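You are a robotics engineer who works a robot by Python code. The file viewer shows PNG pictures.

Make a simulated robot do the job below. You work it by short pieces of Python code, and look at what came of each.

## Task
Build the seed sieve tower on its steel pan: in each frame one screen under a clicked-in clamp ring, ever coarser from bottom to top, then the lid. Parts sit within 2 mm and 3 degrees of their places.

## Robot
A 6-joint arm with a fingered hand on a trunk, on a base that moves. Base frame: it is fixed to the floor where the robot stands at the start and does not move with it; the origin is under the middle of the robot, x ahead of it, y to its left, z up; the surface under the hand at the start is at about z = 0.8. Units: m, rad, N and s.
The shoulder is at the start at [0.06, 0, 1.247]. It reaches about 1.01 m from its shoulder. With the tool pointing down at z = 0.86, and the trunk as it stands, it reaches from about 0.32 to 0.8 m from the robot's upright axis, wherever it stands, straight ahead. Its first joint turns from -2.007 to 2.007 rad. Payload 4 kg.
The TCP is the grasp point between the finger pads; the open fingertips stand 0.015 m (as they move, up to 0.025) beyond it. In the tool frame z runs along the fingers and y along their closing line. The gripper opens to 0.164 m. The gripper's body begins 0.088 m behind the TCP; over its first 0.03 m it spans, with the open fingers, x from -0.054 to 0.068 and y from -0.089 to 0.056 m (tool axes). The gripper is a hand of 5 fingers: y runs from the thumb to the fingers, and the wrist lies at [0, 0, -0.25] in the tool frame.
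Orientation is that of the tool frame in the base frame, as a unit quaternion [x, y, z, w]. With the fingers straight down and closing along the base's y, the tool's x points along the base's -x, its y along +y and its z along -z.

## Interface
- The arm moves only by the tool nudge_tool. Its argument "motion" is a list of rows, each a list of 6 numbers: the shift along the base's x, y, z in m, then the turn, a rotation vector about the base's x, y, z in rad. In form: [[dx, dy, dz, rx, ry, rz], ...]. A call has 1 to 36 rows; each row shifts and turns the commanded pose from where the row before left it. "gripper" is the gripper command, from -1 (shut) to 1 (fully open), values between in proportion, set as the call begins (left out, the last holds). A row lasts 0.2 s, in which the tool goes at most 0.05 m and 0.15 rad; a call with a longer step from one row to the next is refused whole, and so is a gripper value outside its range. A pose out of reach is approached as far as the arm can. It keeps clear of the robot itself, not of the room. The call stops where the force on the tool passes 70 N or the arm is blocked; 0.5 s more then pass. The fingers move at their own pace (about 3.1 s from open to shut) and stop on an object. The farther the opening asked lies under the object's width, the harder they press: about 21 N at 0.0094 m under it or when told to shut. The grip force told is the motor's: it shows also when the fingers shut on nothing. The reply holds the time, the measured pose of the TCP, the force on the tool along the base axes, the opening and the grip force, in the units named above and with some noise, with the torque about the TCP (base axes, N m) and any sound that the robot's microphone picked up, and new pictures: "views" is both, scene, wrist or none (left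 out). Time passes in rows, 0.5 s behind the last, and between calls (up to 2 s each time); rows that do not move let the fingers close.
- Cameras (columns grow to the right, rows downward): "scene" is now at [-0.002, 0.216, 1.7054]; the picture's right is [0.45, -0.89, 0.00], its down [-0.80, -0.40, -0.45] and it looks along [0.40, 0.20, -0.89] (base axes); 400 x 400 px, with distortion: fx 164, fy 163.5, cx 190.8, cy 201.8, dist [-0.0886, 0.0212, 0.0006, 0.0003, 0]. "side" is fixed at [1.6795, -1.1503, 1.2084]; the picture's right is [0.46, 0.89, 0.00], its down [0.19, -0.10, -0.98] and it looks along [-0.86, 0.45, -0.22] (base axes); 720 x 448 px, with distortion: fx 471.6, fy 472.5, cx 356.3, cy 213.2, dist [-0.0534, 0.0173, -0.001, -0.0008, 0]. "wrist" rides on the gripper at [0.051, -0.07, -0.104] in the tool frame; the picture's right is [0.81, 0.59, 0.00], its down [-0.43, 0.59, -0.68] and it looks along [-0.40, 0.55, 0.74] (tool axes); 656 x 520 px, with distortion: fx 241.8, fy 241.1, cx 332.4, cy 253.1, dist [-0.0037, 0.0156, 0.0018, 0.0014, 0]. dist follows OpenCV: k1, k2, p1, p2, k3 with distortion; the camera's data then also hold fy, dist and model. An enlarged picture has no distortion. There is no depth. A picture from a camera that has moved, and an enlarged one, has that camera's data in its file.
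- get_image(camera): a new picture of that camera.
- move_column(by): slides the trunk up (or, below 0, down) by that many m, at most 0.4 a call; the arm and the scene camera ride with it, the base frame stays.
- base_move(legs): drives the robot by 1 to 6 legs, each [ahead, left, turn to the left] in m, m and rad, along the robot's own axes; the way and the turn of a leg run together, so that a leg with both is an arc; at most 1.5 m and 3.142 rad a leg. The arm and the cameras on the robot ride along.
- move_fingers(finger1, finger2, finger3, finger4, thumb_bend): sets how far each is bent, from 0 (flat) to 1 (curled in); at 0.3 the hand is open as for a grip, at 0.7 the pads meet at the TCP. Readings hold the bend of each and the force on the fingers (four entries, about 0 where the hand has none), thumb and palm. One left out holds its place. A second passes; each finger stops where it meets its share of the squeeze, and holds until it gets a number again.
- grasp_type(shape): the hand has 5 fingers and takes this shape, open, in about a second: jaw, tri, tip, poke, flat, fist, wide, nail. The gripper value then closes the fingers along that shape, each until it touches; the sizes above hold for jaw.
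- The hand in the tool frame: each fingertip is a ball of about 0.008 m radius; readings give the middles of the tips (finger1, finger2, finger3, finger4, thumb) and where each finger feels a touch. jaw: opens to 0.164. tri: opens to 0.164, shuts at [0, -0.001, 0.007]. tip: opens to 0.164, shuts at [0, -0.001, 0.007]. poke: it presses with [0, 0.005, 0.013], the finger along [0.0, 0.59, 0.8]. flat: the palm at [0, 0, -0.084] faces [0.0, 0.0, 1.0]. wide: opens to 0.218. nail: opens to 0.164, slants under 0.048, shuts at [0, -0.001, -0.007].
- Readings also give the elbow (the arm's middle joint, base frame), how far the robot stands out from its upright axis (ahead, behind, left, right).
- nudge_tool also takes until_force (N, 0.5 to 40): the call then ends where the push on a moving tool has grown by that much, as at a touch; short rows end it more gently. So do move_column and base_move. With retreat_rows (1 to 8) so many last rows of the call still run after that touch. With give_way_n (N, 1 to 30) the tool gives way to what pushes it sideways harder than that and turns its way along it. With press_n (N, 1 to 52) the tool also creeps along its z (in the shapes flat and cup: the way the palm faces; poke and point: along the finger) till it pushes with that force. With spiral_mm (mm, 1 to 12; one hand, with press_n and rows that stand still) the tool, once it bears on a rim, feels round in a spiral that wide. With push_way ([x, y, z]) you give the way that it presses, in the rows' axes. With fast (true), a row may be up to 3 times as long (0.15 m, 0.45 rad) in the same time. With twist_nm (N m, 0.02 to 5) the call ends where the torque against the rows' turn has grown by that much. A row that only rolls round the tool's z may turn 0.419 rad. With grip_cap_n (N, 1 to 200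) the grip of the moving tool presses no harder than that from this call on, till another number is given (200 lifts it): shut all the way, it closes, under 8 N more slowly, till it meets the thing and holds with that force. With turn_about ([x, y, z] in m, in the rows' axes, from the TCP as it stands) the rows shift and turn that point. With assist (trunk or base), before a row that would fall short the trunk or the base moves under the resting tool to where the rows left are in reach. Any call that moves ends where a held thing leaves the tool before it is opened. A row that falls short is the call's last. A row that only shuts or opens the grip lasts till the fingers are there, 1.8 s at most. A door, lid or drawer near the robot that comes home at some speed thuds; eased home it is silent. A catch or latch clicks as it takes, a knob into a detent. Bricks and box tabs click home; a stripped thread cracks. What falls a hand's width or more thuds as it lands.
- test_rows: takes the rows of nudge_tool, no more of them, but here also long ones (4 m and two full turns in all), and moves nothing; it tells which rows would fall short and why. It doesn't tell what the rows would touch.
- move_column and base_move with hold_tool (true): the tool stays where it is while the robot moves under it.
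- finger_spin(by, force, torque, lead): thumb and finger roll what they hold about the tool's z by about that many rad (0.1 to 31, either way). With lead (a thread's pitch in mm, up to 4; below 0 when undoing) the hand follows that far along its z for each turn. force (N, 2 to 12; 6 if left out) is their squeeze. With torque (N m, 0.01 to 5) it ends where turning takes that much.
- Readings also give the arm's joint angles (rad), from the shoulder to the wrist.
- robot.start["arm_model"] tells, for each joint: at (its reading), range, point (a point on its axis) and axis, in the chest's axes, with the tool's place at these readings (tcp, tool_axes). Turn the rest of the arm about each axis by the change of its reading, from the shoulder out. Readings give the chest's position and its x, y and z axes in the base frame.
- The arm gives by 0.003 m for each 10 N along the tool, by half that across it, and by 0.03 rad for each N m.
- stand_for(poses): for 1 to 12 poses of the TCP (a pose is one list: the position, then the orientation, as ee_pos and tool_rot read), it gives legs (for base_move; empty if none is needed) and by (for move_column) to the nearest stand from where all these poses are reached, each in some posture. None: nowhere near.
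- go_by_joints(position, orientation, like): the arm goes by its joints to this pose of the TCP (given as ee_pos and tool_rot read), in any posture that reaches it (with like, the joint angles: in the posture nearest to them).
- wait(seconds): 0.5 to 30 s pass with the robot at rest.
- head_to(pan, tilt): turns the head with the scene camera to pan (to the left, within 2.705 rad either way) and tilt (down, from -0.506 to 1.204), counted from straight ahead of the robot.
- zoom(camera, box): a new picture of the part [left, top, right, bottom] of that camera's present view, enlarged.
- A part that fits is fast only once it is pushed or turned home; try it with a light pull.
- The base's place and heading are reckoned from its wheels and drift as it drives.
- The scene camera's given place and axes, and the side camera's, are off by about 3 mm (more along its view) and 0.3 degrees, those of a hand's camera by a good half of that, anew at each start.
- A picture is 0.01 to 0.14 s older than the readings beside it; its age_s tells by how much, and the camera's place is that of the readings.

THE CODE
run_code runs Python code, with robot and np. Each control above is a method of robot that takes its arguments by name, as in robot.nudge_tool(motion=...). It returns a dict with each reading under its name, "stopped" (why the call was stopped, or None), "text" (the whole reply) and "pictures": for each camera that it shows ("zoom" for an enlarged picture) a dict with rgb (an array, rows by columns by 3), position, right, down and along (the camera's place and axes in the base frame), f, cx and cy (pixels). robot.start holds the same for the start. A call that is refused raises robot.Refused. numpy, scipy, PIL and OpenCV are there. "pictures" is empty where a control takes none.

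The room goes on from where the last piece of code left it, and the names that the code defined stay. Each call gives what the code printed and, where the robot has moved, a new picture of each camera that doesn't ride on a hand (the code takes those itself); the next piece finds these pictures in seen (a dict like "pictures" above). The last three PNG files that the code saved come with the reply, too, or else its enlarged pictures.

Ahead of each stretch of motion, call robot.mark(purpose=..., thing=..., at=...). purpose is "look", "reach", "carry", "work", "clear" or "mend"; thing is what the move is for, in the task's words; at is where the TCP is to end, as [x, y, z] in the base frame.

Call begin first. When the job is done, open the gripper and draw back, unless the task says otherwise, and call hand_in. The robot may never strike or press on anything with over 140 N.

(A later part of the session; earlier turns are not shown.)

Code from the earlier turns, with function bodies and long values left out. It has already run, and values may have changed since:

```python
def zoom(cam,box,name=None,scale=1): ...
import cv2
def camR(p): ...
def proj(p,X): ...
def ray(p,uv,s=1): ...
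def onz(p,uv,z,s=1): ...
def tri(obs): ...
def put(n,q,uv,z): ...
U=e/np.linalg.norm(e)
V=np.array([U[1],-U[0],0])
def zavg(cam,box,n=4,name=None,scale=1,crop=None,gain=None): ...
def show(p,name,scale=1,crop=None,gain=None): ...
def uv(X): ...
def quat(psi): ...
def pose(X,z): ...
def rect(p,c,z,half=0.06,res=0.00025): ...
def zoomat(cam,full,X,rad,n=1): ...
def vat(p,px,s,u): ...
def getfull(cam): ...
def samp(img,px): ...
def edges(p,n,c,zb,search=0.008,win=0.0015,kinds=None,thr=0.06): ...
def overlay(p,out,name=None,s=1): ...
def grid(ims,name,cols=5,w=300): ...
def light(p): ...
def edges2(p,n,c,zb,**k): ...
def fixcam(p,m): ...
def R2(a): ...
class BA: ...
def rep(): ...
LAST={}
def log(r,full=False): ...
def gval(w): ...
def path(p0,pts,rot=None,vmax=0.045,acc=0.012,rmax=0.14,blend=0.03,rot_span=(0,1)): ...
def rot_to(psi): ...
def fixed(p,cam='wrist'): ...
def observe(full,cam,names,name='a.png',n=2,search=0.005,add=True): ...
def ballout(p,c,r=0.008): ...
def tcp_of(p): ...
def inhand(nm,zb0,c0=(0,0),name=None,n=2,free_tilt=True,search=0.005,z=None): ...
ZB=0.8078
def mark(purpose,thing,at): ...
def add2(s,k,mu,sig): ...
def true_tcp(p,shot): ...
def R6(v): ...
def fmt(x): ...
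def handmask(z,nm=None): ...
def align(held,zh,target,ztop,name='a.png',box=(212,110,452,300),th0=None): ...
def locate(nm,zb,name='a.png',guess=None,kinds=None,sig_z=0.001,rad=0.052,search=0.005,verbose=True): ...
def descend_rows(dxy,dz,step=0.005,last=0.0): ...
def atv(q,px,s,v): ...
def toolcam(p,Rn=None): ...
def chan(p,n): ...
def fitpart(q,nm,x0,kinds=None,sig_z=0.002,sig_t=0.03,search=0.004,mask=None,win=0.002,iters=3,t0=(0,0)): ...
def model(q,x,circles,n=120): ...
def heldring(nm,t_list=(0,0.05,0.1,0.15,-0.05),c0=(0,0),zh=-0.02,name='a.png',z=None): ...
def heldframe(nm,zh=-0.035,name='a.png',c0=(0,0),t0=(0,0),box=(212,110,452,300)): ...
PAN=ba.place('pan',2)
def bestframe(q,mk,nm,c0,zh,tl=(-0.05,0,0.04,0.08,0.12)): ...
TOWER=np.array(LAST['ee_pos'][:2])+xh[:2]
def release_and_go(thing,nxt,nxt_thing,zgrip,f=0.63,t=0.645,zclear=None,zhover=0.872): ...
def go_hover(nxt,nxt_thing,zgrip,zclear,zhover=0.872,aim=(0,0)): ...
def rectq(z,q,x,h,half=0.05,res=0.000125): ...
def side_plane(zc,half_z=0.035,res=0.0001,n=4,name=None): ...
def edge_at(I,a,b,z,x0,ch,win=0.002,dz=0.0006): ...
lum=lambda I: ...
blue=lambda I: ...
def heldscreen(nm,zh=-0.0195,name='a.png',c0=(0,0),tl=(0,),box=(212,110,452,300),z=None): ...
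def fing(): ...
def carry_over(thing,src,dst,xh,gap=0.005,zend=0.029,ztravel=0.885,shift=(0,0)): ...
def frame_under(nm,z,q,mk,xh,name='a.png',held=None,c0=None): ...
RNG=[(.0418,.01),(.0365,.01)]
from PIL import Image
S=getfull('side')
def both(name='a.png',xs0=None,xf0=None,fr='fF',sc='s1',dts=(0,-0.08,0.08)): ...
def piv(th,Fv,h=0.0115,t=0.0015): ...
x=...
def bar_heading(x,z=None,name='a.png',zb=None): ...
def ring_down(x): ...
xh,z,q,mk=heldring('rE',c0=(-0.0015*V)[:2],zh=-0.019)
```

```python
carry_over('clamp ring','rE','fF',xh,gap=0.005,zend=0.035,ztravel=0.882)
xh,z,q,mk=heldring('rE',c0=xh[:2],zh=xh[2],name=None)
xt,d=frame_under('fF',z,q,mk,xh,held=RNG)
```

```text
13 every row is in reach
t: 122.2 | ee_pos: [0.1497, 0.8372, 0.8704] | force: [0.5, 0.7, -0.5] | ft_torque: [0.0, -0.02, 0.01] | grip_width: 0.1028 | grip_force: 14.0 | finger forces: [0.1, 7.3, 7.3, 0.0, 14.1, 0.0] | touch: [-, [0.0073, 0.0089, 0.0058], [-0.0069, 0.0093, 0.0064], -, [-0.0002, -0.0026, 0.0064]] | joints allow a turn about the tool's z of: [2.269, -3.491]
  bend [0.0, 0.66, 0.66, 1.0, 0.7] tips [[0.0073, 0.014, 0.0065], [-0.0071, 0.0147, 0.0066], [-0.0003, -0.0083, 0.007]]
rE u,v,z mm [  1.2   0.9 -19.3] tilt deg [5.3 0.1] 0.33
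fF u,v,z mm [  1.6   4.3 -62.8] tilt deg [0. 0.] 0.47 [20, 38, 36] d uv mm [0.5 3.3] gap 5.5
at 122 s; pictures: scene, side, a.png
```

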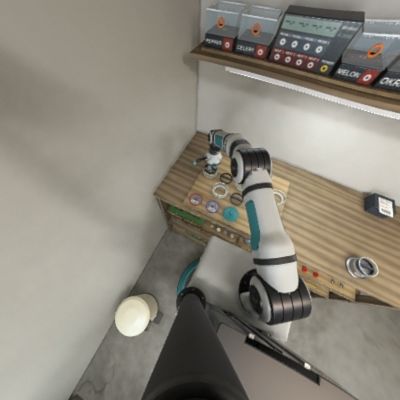

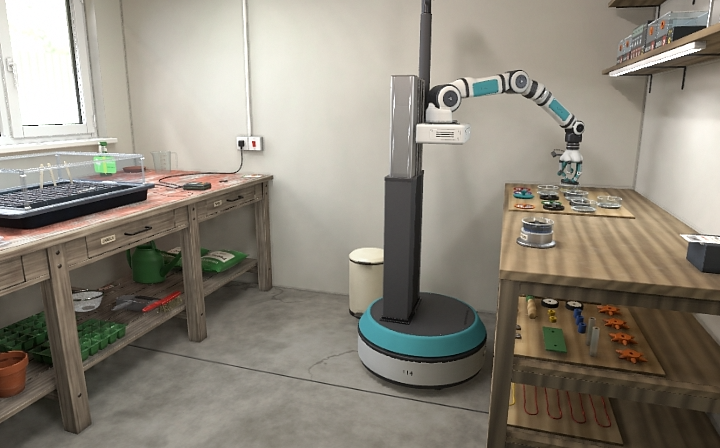

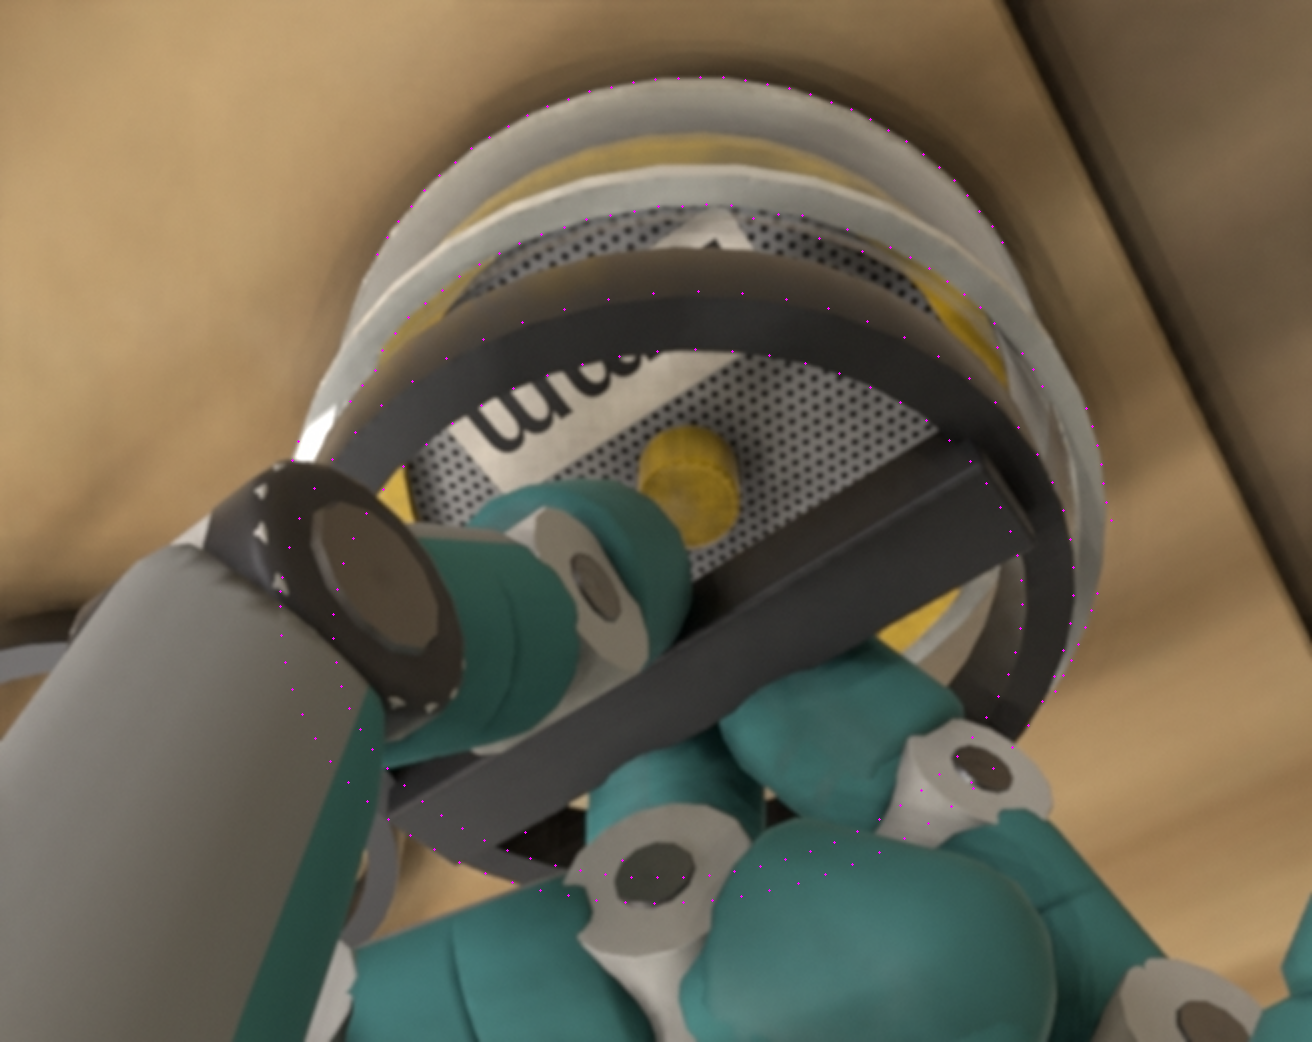

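```python
def knob_fit(z,q,x0,col,name=None,hk=0.0103,rk=0.0065):
    """centre of a screen from the outline of its knob (colour mask), given the height of the screen's bottom"""
    a=z['rgb'].astype(np.float32); c=proj(q,np.array([x0[:3]+[0,0,0.007]]))[0]; s=np.linalg.norm(proj(q,np.array([x0[:3]+[0,0,0.007]+U*0.012]))[0]-c)
    x0_,y0_=int(c[0]-s),int(c[1]-s); crop=a[y0_:y0_+int(2*s),x0_:x0_+int(2*s)]; k=8
    J=cv2.resize(np.clip(255*(crop/255)**0.7,0,255).astype(np.uint8),None,fx=k,fy=k,interpolation=cv2.INTER_CUBIC)
    for _,px in model(q,np.r_[x0[:3],0,0],[(rk,hk),(rk,0.002)],60):
        for p_ in px:
            cv2.circle(J,(int((p_[0]-x0_+.5)*k),int((p_[1]-y0_+.5)*k)),2,(255,0,255),-1)
    if name: Image.fromarray(J).save(name)
knob_fit(z,q,xt[:3]+[0,0,0.0097],None,'b.png')
x_,o_,e_=fitpart(q,'s1',xt[:3]+[0,0,0.0097],mask=mk,sig_z=0.0003,sig_t=0.002,search=0.002); print(fmt(np.r_[x_[:3]-xt[:3],x_[3:]]),e_,[len(p_) for k,p_ in o_])
overlay(z,o_,'a.png',2)
```

```text
u,v,z mm [ 0.3 -0.9  9.7] tilt deg [-0.  0.] 0.965832114559681 [21, 34, 34]
at 122 s; pictures: b.png, a.png
```

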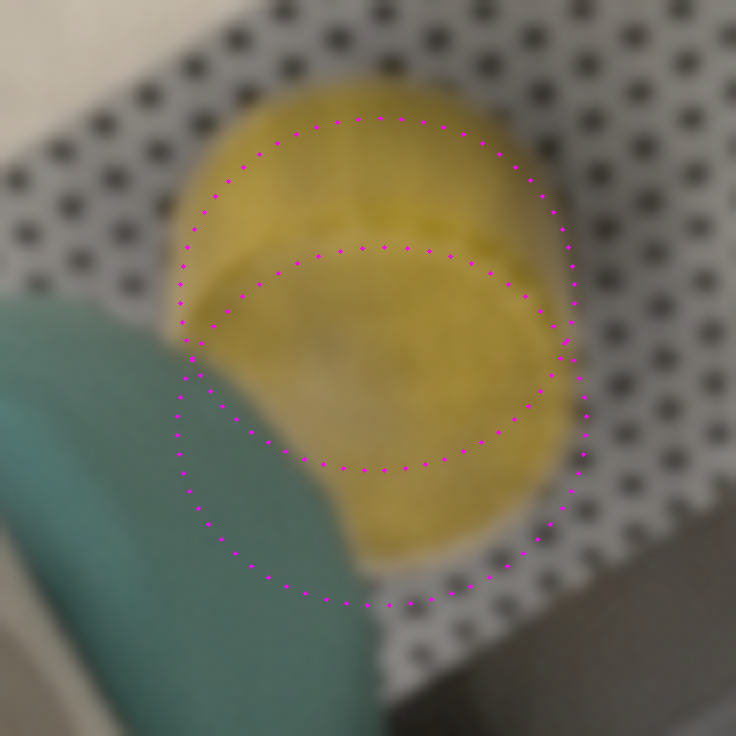

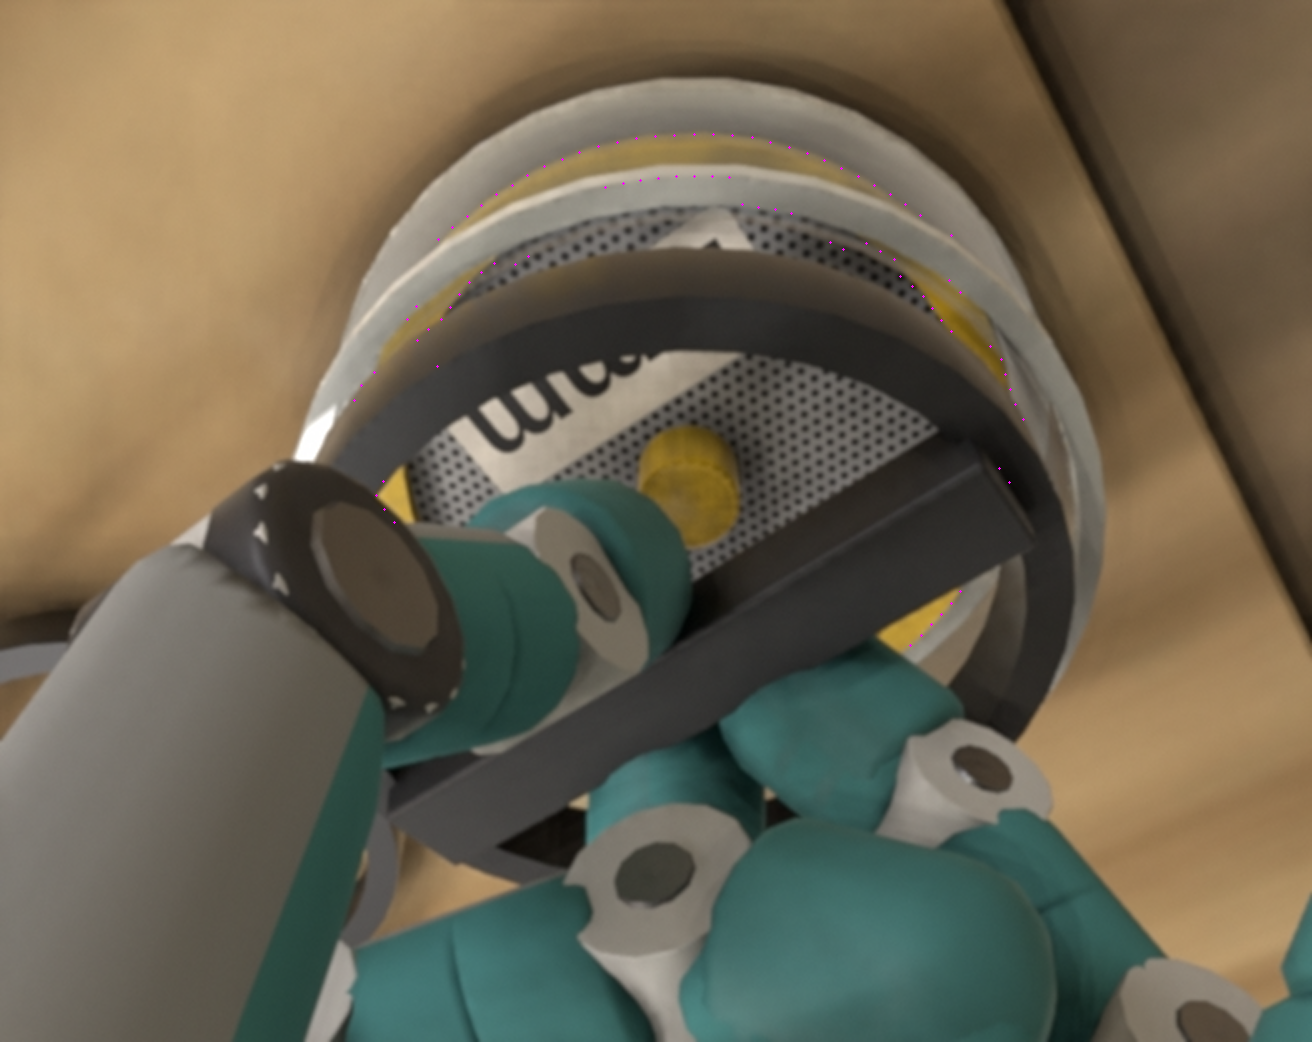

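```python
def ring_in(xh,xt,nm):
    T=np.array(LAST['ee_pos']); tu=xh[3:]@U[:2]
    d=xt[:2]-xh[:2]-V[:2]*tu*0.008
    dz=(xt[2]+0.014)-xh[2]          # ring bottom on the screen's rim
    mark('carry','clamp ring',T+[*d,dz])
    rows=[R6([*(d*0.6),-0.0005]),R6([*(d*0.4),-0.001]),R6([0,0,-0.003])]
    rem=dz+0.0045+0.005; n=int(np.ceil(-rem/0.005)); rows+=[R6([0,0,rem/n])]*n
    log(robot.nudge_tool(motion=rows,until_force=8)); fing()
    return T[2]+dz
zseat=ring_in(xh,xt,'rE'); print('seat',zseat)
xh,z,q,mk=heldring('rE',c0=xh[:2],zh=xh[2],name=None)
xt,d=frame_under('fF',z,q,mk,xh,held=RNG,c0=xh[:2])
```

```text
t: 124.2 | ee_pos: [0.152, 0.8412, 0.8464] | force: [-0.2, -0.2, 1.0] | ft_torque: [0.01, -0.03, -0.01] | grip_width: 0.1028 | grip_force: 14.3 | finger forces: [0.0, 7.3, 7.3, 0.0, 14.1, 0.1] | touch: [-, [0.0073, 0.0084, 0.0066], [-0.0064, 0.0079, 0.0067], -, [-0.0001, -0.0028, 0.007]] | joints allow a turn about the tool's z of: [2.269, -3.491]
  bend [0.0, 0.66, 0.66, 1.0, 0.7] tips [[0.0073, 0.014, 0.0065], [-0.0071, 0.0147, 0.0066], [-0.0003, -0.0083, 0.007]]
seat 0.8408921553494407
rE u,v,z mm [  1.3   0.8 -18.8] tilt deg [5.3 0.3] 0.49
fF u,v,z mm [  1.3   0.9 -38.3] tilt deg [0. 0.] 0.56 [18, 38, 36] d uv mm [0.1 0.1] gap -18.5
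at 124 s; pictures: scene, side, a.png
```

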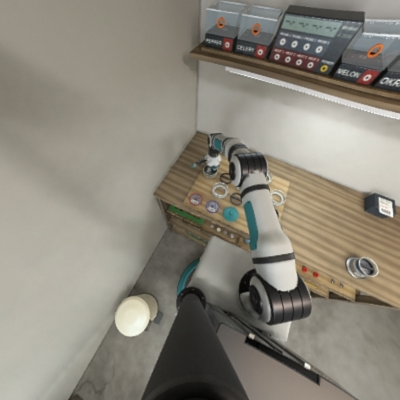

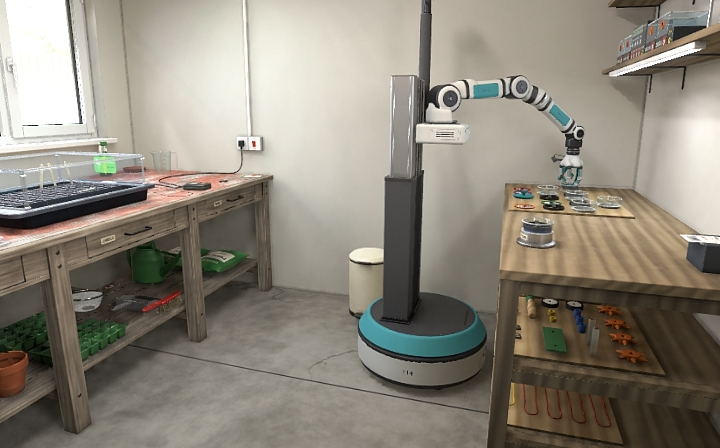

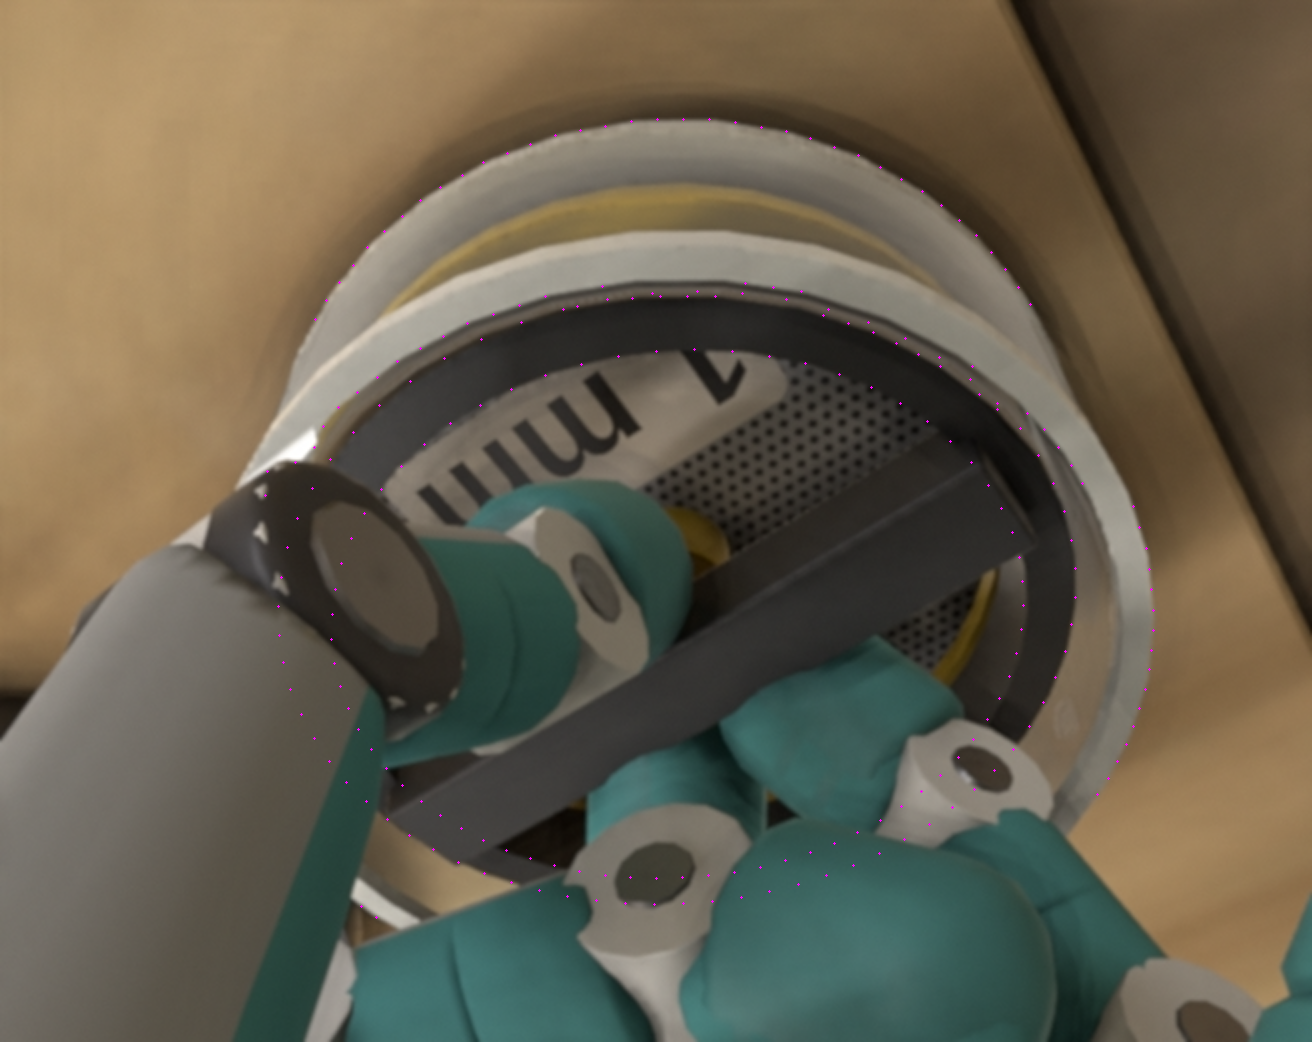

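```python
T=np.array(LAST['ee_pos'])
mark('work','clamp ring',[*T[:2],zseat])
log(robot.nudge_tool(motion=[R6([0,0,-0.002])]*7,until_force=15)); fing()
xh,z,q,mk=heldring('rE',c0=xh[:2],zh=xh[2],name=None)
xt,d=frame_under('fF',z,q,mk,xh,held=RNG,c0=xh[:2])
x_,o_,e_=fitpart(q,'s1',xt[:3]+[0,0,0.0097],mask=mk,sig_z=0.0003,sig_t=0.002,search=0.002); print(fmt(np.r_[x_[:3]-xt[:3],x_[3:]]),e_,[len(p_) for k,p_ in o_])
```

```text
t: 126.4 | ee_pos: [0.152, 0.8423, 0.8422] | force: [1.3, 1.3, 4.0] | ft_torque: [0.0, 0.04, -0.01] | grip_width: 0.1025 | grip_force: 8.9 | finger forces: [0.1, 5.5, 5.1, 0.1, 8.0, 0.0] | touch: [-, [0.0071, 0.0058, 0.0065], [-0.007, 0.006, 0.0061], -, [-0.0001, -0.0061, 0.0091]] | joints allow a turn about the tool's z of: [2.269, -3.491] | heard: snap | stopped in row 7: the force on the tool changed by as much as was asked; the commanded pose now lies on the row's line, as far along as the tool got
  bend [0.0, 0.68, 0.67, 1.0, 0.7] tips [[0.008, 0.0122, 0.0063], [-0.0073, 0.0115, 0.0056], [0.0003, -0.0116, 0.0082]]
rE u,v,z mm [  0.8  -0.8 -18.8] tilt deg [-0.4 -0.7] 1.09
fF u,v,z mm [  1.1  -1.4 -33.8] tilt deg [0. 0.] 0.45 [20, 37, 35] d uv mm [ 0.3 -0.6] gap -23.0
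u,v,z mm [0.6 0.9 9.7] tilt deg [0. 0.] 1.5763243746834756 [15, 20, 30]
at 126 s; pictures: scene, side, a.png
```

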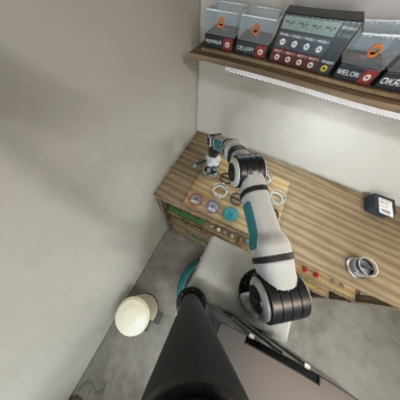

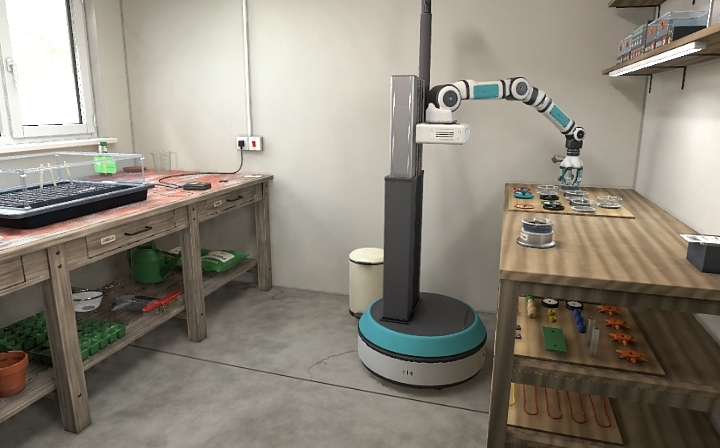

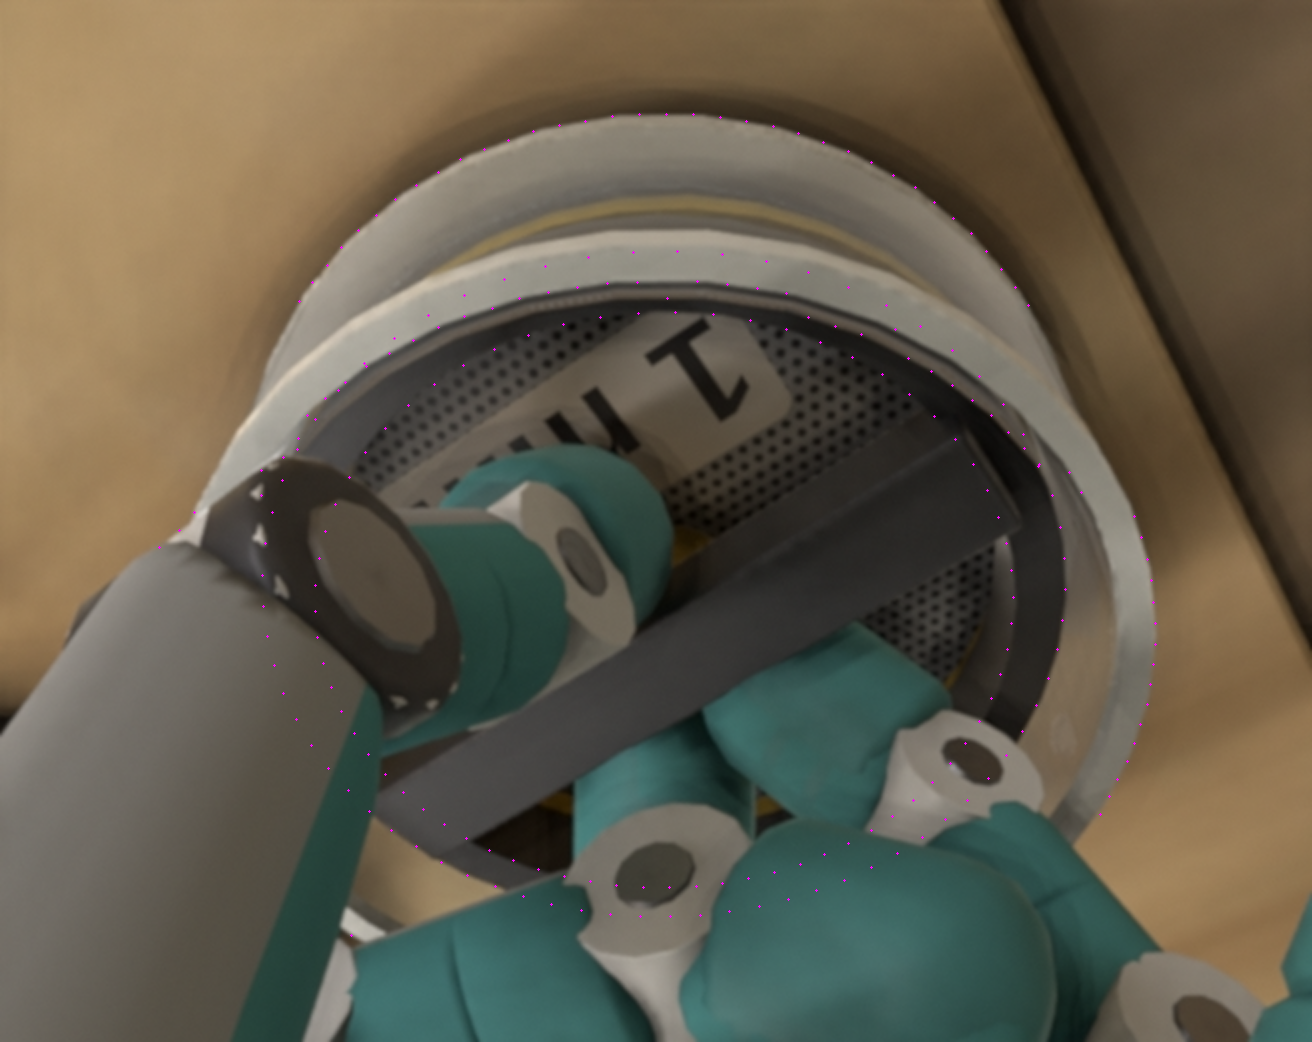

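```python
def side_at(C,zc,half_z=0.025,res=0.0001,n=4,name=None,cam=None):
    cam=cam or S
    p=zoomat('side',cam,np.r_[C[:2],zc],0.065,n)
    w=np.r_[C[:2],0]-p['position']; w[2]=0; w/=np.linalg.norm(w); e=np.array([w[1],-w[0],0])
    a=np.arange(-0.062,0.062,res)+res/2; b=zc+half_z-np.arange(0,2*half_z,res)-res/2
    X=np.r_[C[:2],0]+a[None,:,None]*e+b[:,None,None]*np.array([0,0,1.])
    px=proj(p,X.reshape(-1,3)).reshape(len(b),len(a),2).astype(np.float32)
    I=cv2.remap(p['rgb'].astype(np.float32),px[...,0],px[...,1],cv2.INTER_CUBIC)
    if name: Image.fromarray(np.clip(I,0,255).astype(np.uint8)).save(name)
    return I,a,b,e
T=np.array(LAST['ee_pos']); C=T[:2]+xt[:2]
I,a,b,e=side_at(C,ZB+0.02,0.03,name='b.png'); print(e@U,e@V)
```

```text
-0.1187661192148856 0.9929222572420437
at 126 s; pictures: b.png
```

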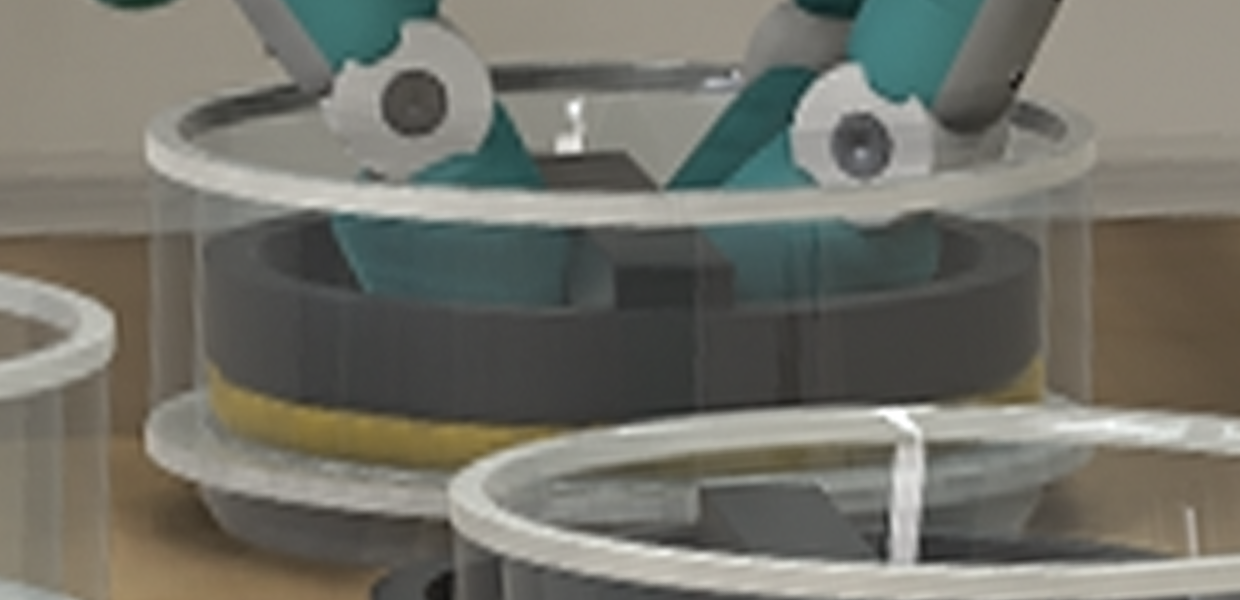

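```python
T=np.array(LAST['ee_pos'])
mark('work','clamp ring',T+[0,0,0.012])
log(robot.nudge_tool(motion=[R6([0,0,0.002]),R6([0,0,0.004]),R6([0,0,0.004]),R6([0,0,0.003])])); fing()
z=zavg('wrist',(212,110,452,300),2); q=toolcam(z); mk=handmask(z)
xh,o1=bestframe(q,mk,'fF',xt[:2],xt[2]-0.001); overlay(z,o1,'a.png',2)
I,a,b,e=side_at(C,ZB+0.03,0.035,name='b.png')
print(TOWER,PAN)
```

```text
t: 127.7 | ee_pos: [0.1513, 0.8418, 0.8523] | force: [0.2, -2.1, 0.2] | ft_torque: [0.08, 0.01, 0.0] | grip_width: 0.1028 | grip_force: 11.2 | finger forces: [0.2, 5.8, 6.0, 0.1, 11.0, 0.0] | touch: [-, [0.0072, 0.0076, 0.0066], [-0.0064, 0.0067, 0.0067], -, [0.0001, -0.005, 0.0078]] | joints allow a turn about the tool's z of: [2.269, -3.491]
  bend [0.0, 0.67, 0.67, 1.0, 0.7] tips [[0.008, 0.0122, 0.0063], [-0.0064, 0.013, 0.0071], [-0.0004, -0.0101, 0.0072]]
fF held u,v,z mm [  1.3   0.4 -34.6] tilt deg [-1.5 -0.2] 0.29 [18, 37, 35]
[0.6998 0.0077] [0.6982 0.0088]
at 128 s; pictures: scene, side, a.png, b.png
```

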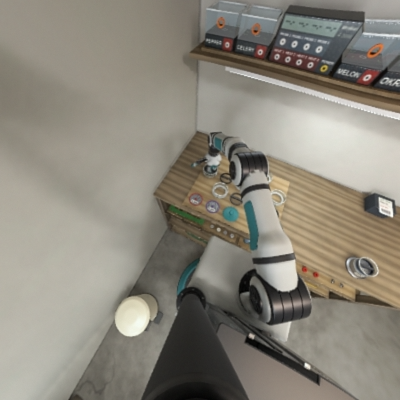

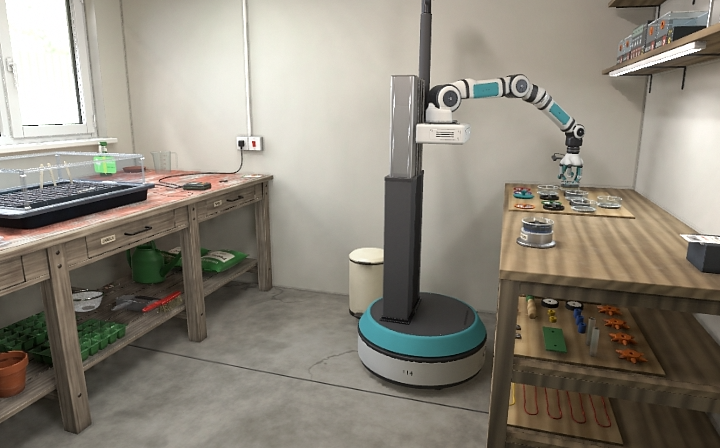

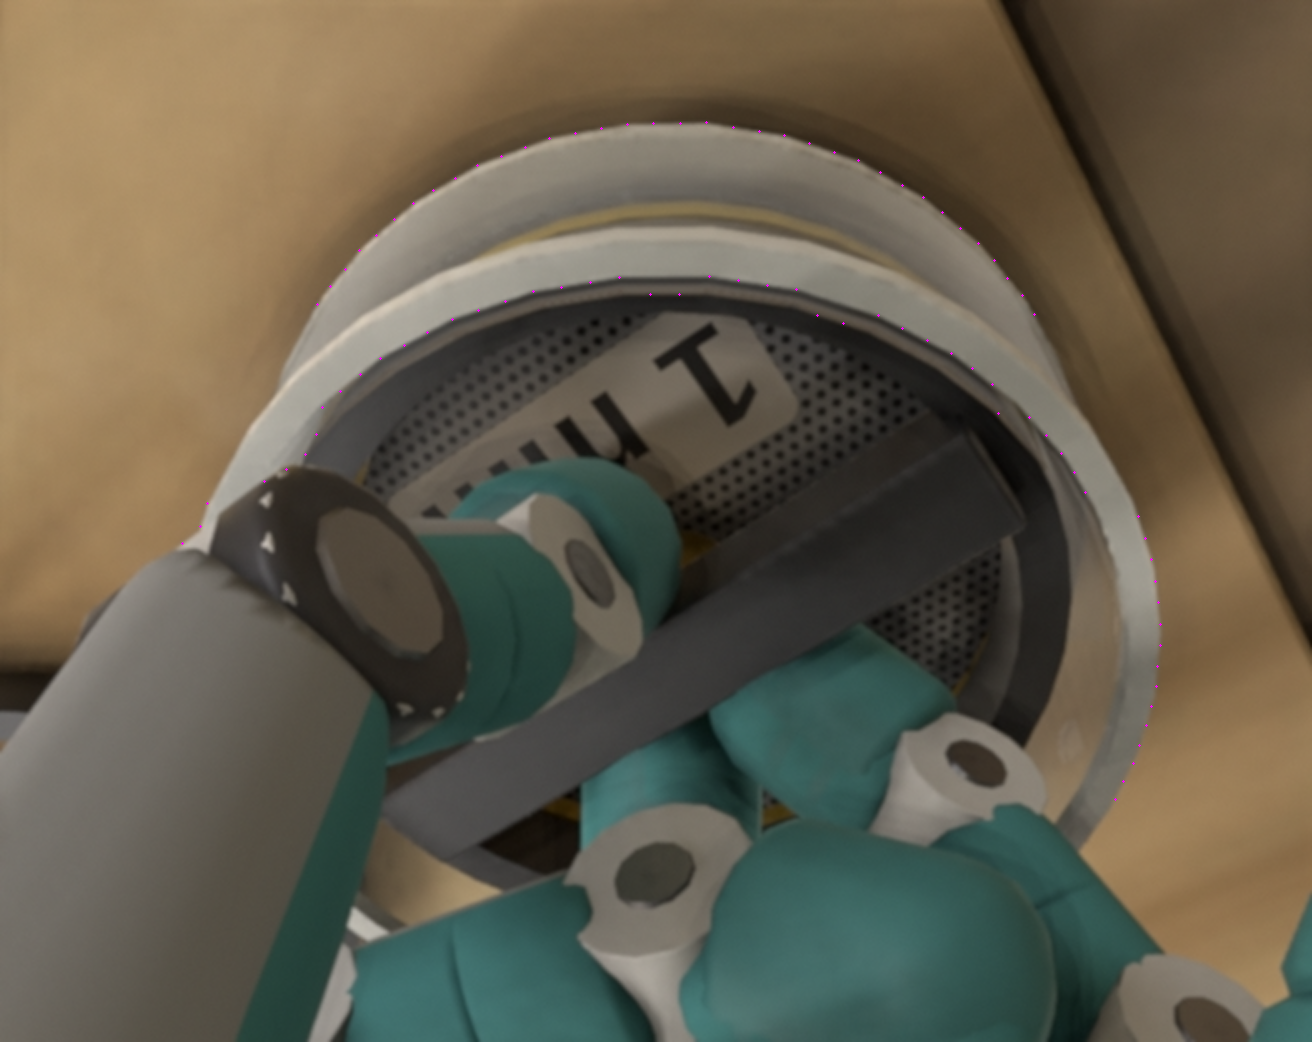

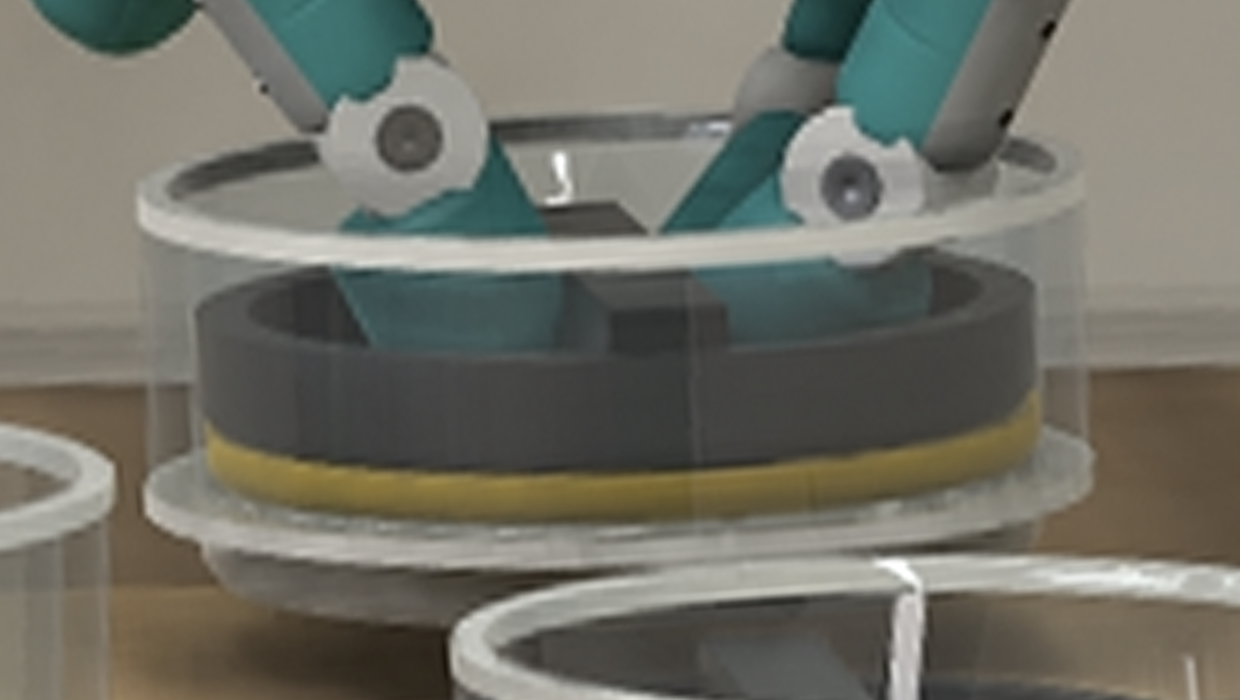

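```python
def to_tower(k,xh,gap=0.006,thing='frame',lat=None):
    now=np.array(LAST['ee_pos']); c=np.array(TOWER)-xh[:2]; zb=0.830+0.030*(k-1)
    zend=zb-xh[2]; zh=zend+0.008+gap; zt=max(0.915,zh+0.018); far=c-now[:2]; dv=far/np.linalg.norm(far)
    mark('carry',thing,[*c,zend])
    pts=[[*now[:2],0.905],[*(c-dv*0.22),zt],[*c,zt],[*c,zh]]
    rows=path(now,pts,acc=0.006,vmax=0.048,blend=0.02)
    t=robot.test_rows(motion=rows)['text'].split('\n')[0]; print(len(rows),t,np.abs(np.linalg.norm(np.array(rows)[:,:3],axis=1)).max()); assert t.startswith('every')
    log(robot.nudge_tool(motion=rows)); fing()
to_tower(2,xh)
z=zavg('wrist',(212,90,452,280),2,'a.png',2); q=toolcam(z); mk=handmask(z)
xh,o1=bestframe(q,mk,'fF',xh[:2],xh[2]); 
I,a,b,e=side_plane(0.865,0.06,name='b.png')
```

```text
30 every row is in reach 0.04593189590205431
t: 134.8 | ee_pos: [0.6997, 0.0034, 0.9088] | force: [-0.7, 0.6, -0.4] | ft_torque: [0.03, 0.01, 0.0] | grip_width: 0.1028 | grip_force: 9.9 | finger forces: [0.0, 5.4, 5.2, 0.0, 9.6, 0.1] | touch: [-, [0.0068, 0.0073, 0.0061], [-0.0059, 0.0078, 0.0073], -, [-0.0004, -0.0043, 0.0084]] | joints allow a turn about the tool's z of: [4.014, -1.92]
  bend [0.0, 0.67, 0.67, 1.0, 0.7] tips [[0.008, 0.0122, 0.0063], [-0.0064, 0.013, 0.0071], [-0.0004, -0.0101, 0.0072]]
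fF held u,v,z mm [  1.2   0.9 -34.4] tilt deg [-2.1 -0.1] 0.32 [20, 36, 34]
at 135 s; pictures: scene, side, a.png, b.png
```

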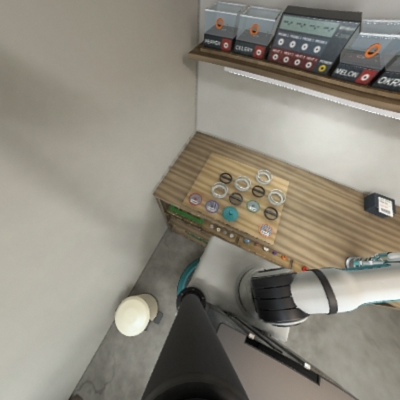

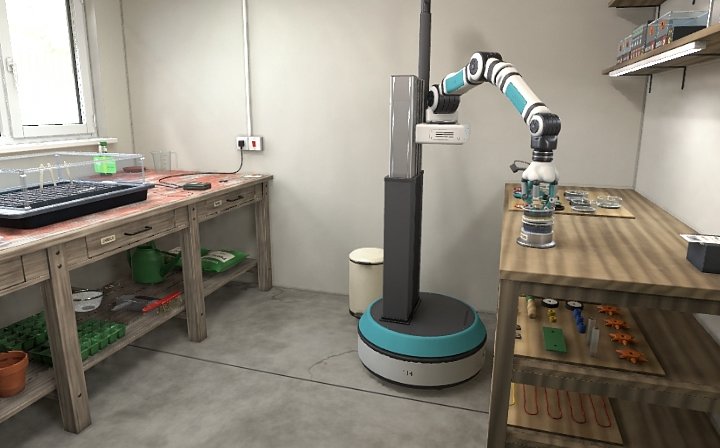

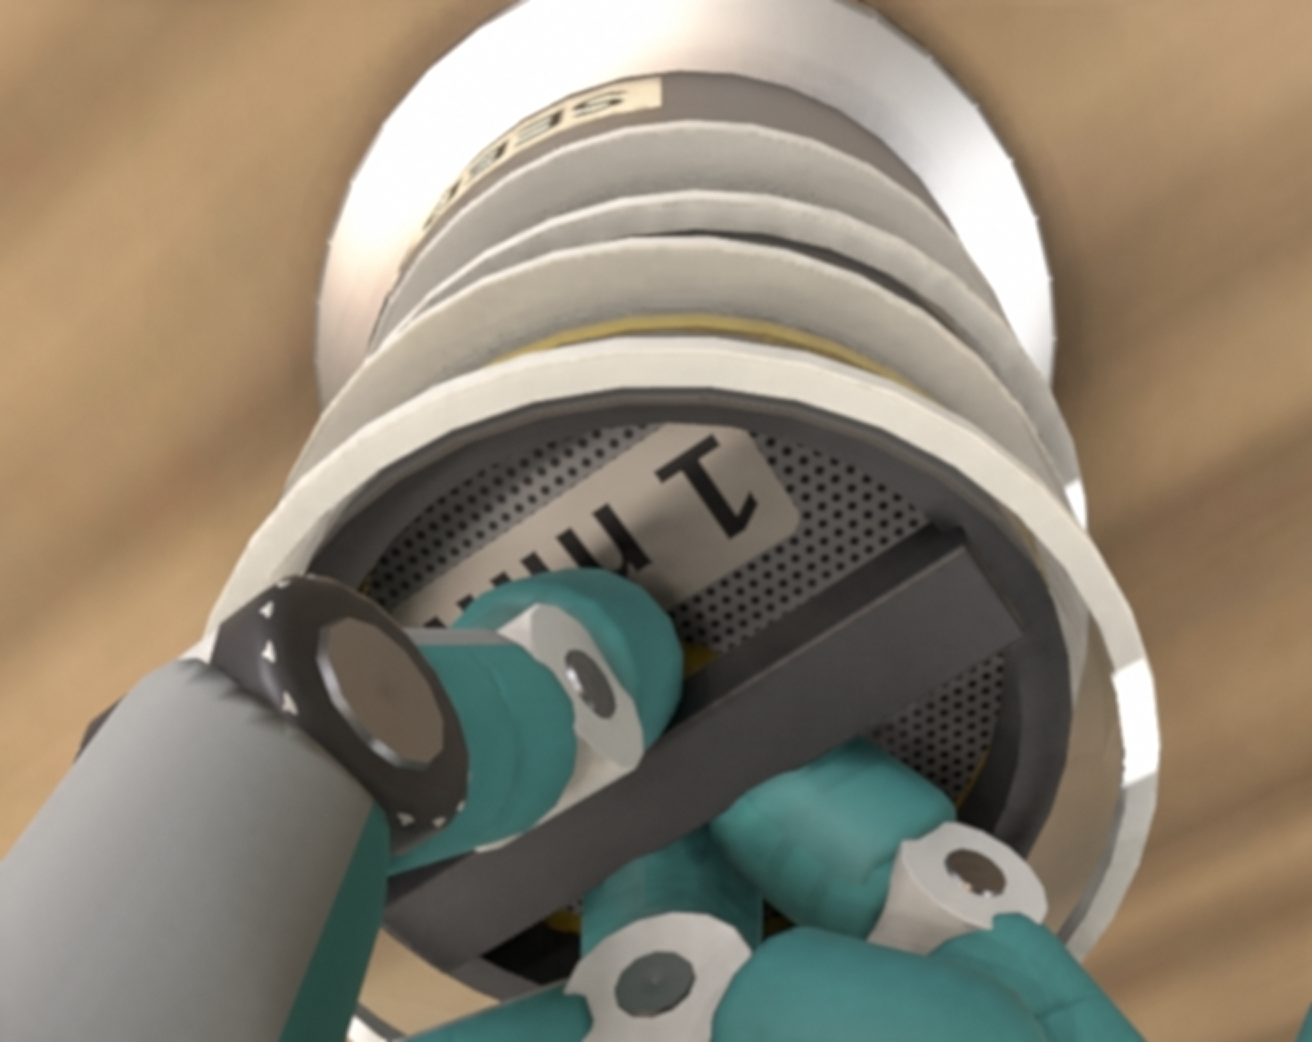

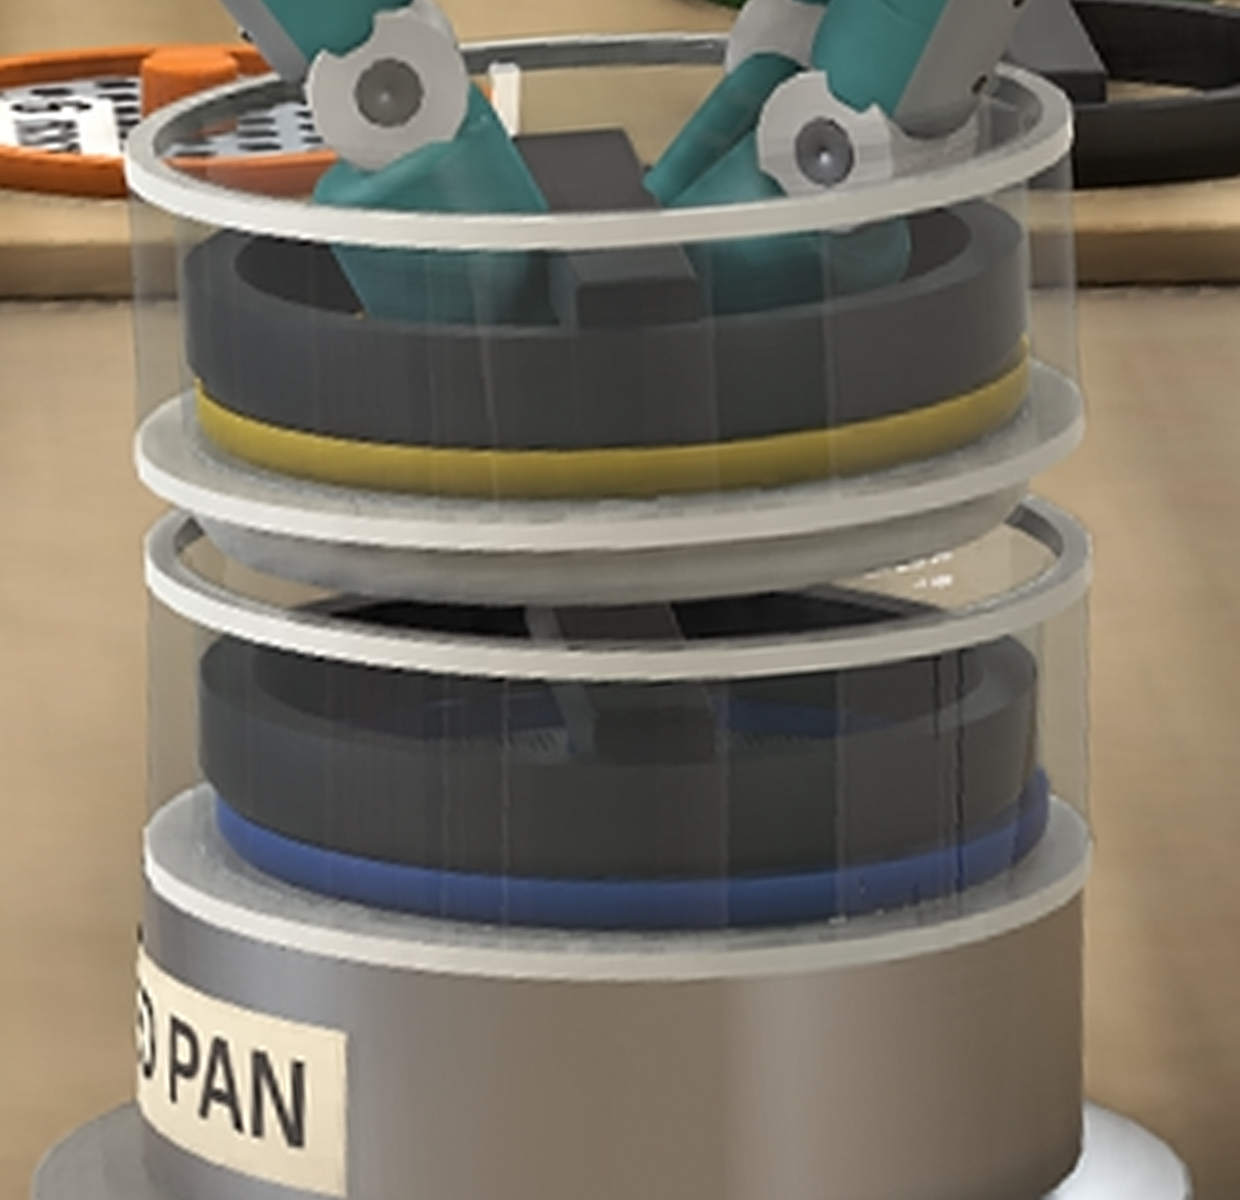

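```python
def lower_frame(k,z,q,xh,name='a.png'):
    """the tower's top frame (number k-1) under the held one"""
    T=np.array(LAST['ee_pos']); zb=0.830+0.030*(k-2)
    hm=handmask(z)
    # leave out whatever the held frame covers
    hull=np.vstack([p for _,p in model(q,xh,[(.0485,.038),(.0485,.007)],80)]).astype(np.float32)
    M=np.zeros(z['rgb'].shape[:2],np.uint8); cv2.fillConvexPoly(M,cv2.convexHull(hull).astype(np.int32),1)
    mk2=lambda px: hm(px)&(M[np.clip(px[:,1].astype(int),0,M.shape[0]-1),np.clip(px[:,0].astype(int),0,M.shape[1]-1)]==0)
    best=None
    for du in(-0.002,0,0.002):
        xt,o2,e2=fitpart(q,'fE',[*(np.array(TOWER)-T[:2]+U[:2]*du),zb-T[2]],sig_z=0.0008,sig_t=0.002,mask=mk2,search=0.003,kinds=['fo','ffb'])
        d=xt[:2]-xh[:2]; print('  ',fmt(xt),round(e2,2),[len(p_) for k_,p_ in o2],'d uv mm',np.round(1000*np.array([d@U[:2],d@V[:2]]),1),'gap',round(1000*(xh[2]-xt[2]-.038),1))
        sc=e2/np.sqrt(sum(len(p_) for k_,p_ in o2))
        if best is None or sc<best[0]: best=(sc,xt,o2)
    overlay(z,best[2]+model(q,xh,[(.047,.038),(.047,.008)],70),name,2)
    return best[1]
xt=lower_frame(2,z,q,xh)
```

```text
Traceback (most recent call last):
  File "code86", line 11, in lower_frame
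    xt,o2,e2=fitpart(q,'fE',[*(np.array(TOWER)-T[:2]+U[:2]*du),zb-T[2]],sig_z=0.0008,sig_t=0.002,mask=mk2,search=0.003,kinds=['fo','ffb'])
             ~~~~~~~^^^^^^^^^^^^^^^^^^^^^^^^^^^^^^^^^^^^^^^^^^^^^^^^^^^^^^^^^^^^^^^^^^^^^^^^^^^^^^^^^^^^^^^^^^^^^^^^^^^^^^^^^^^^^^^^^^^^^^
  File "code34", line 18, in fitpart
    c,out=edges2(ql,nm,[0,0],0.0,search=search if it==0 else 0.001,win=win,kinds=kinds); x[:3]+=R@[c[0],c[1],0]
          ~~~~~~^^^^^^^^^^^^^^^^^^^^^^^^^^^^^^^^^^^^^^^^^^^^^^^^^^^^^^^^^^^^^^^^^^^^^^^
  File "code15", line 13, in edges2
    c,out=_e(p,n,c,zb,**k)
          ~~^^^^^^^^^^^^^^
  File "code14", line 24, in edges
    for key,r,h,side,sg in (kinds or EDG[n[0]]):
        ^^^^^^^^^^^^^^^
ValueError: not enough values to unpack (expected 5, got 2)
at 135 s; pictures: none, as the robot has not moved
```

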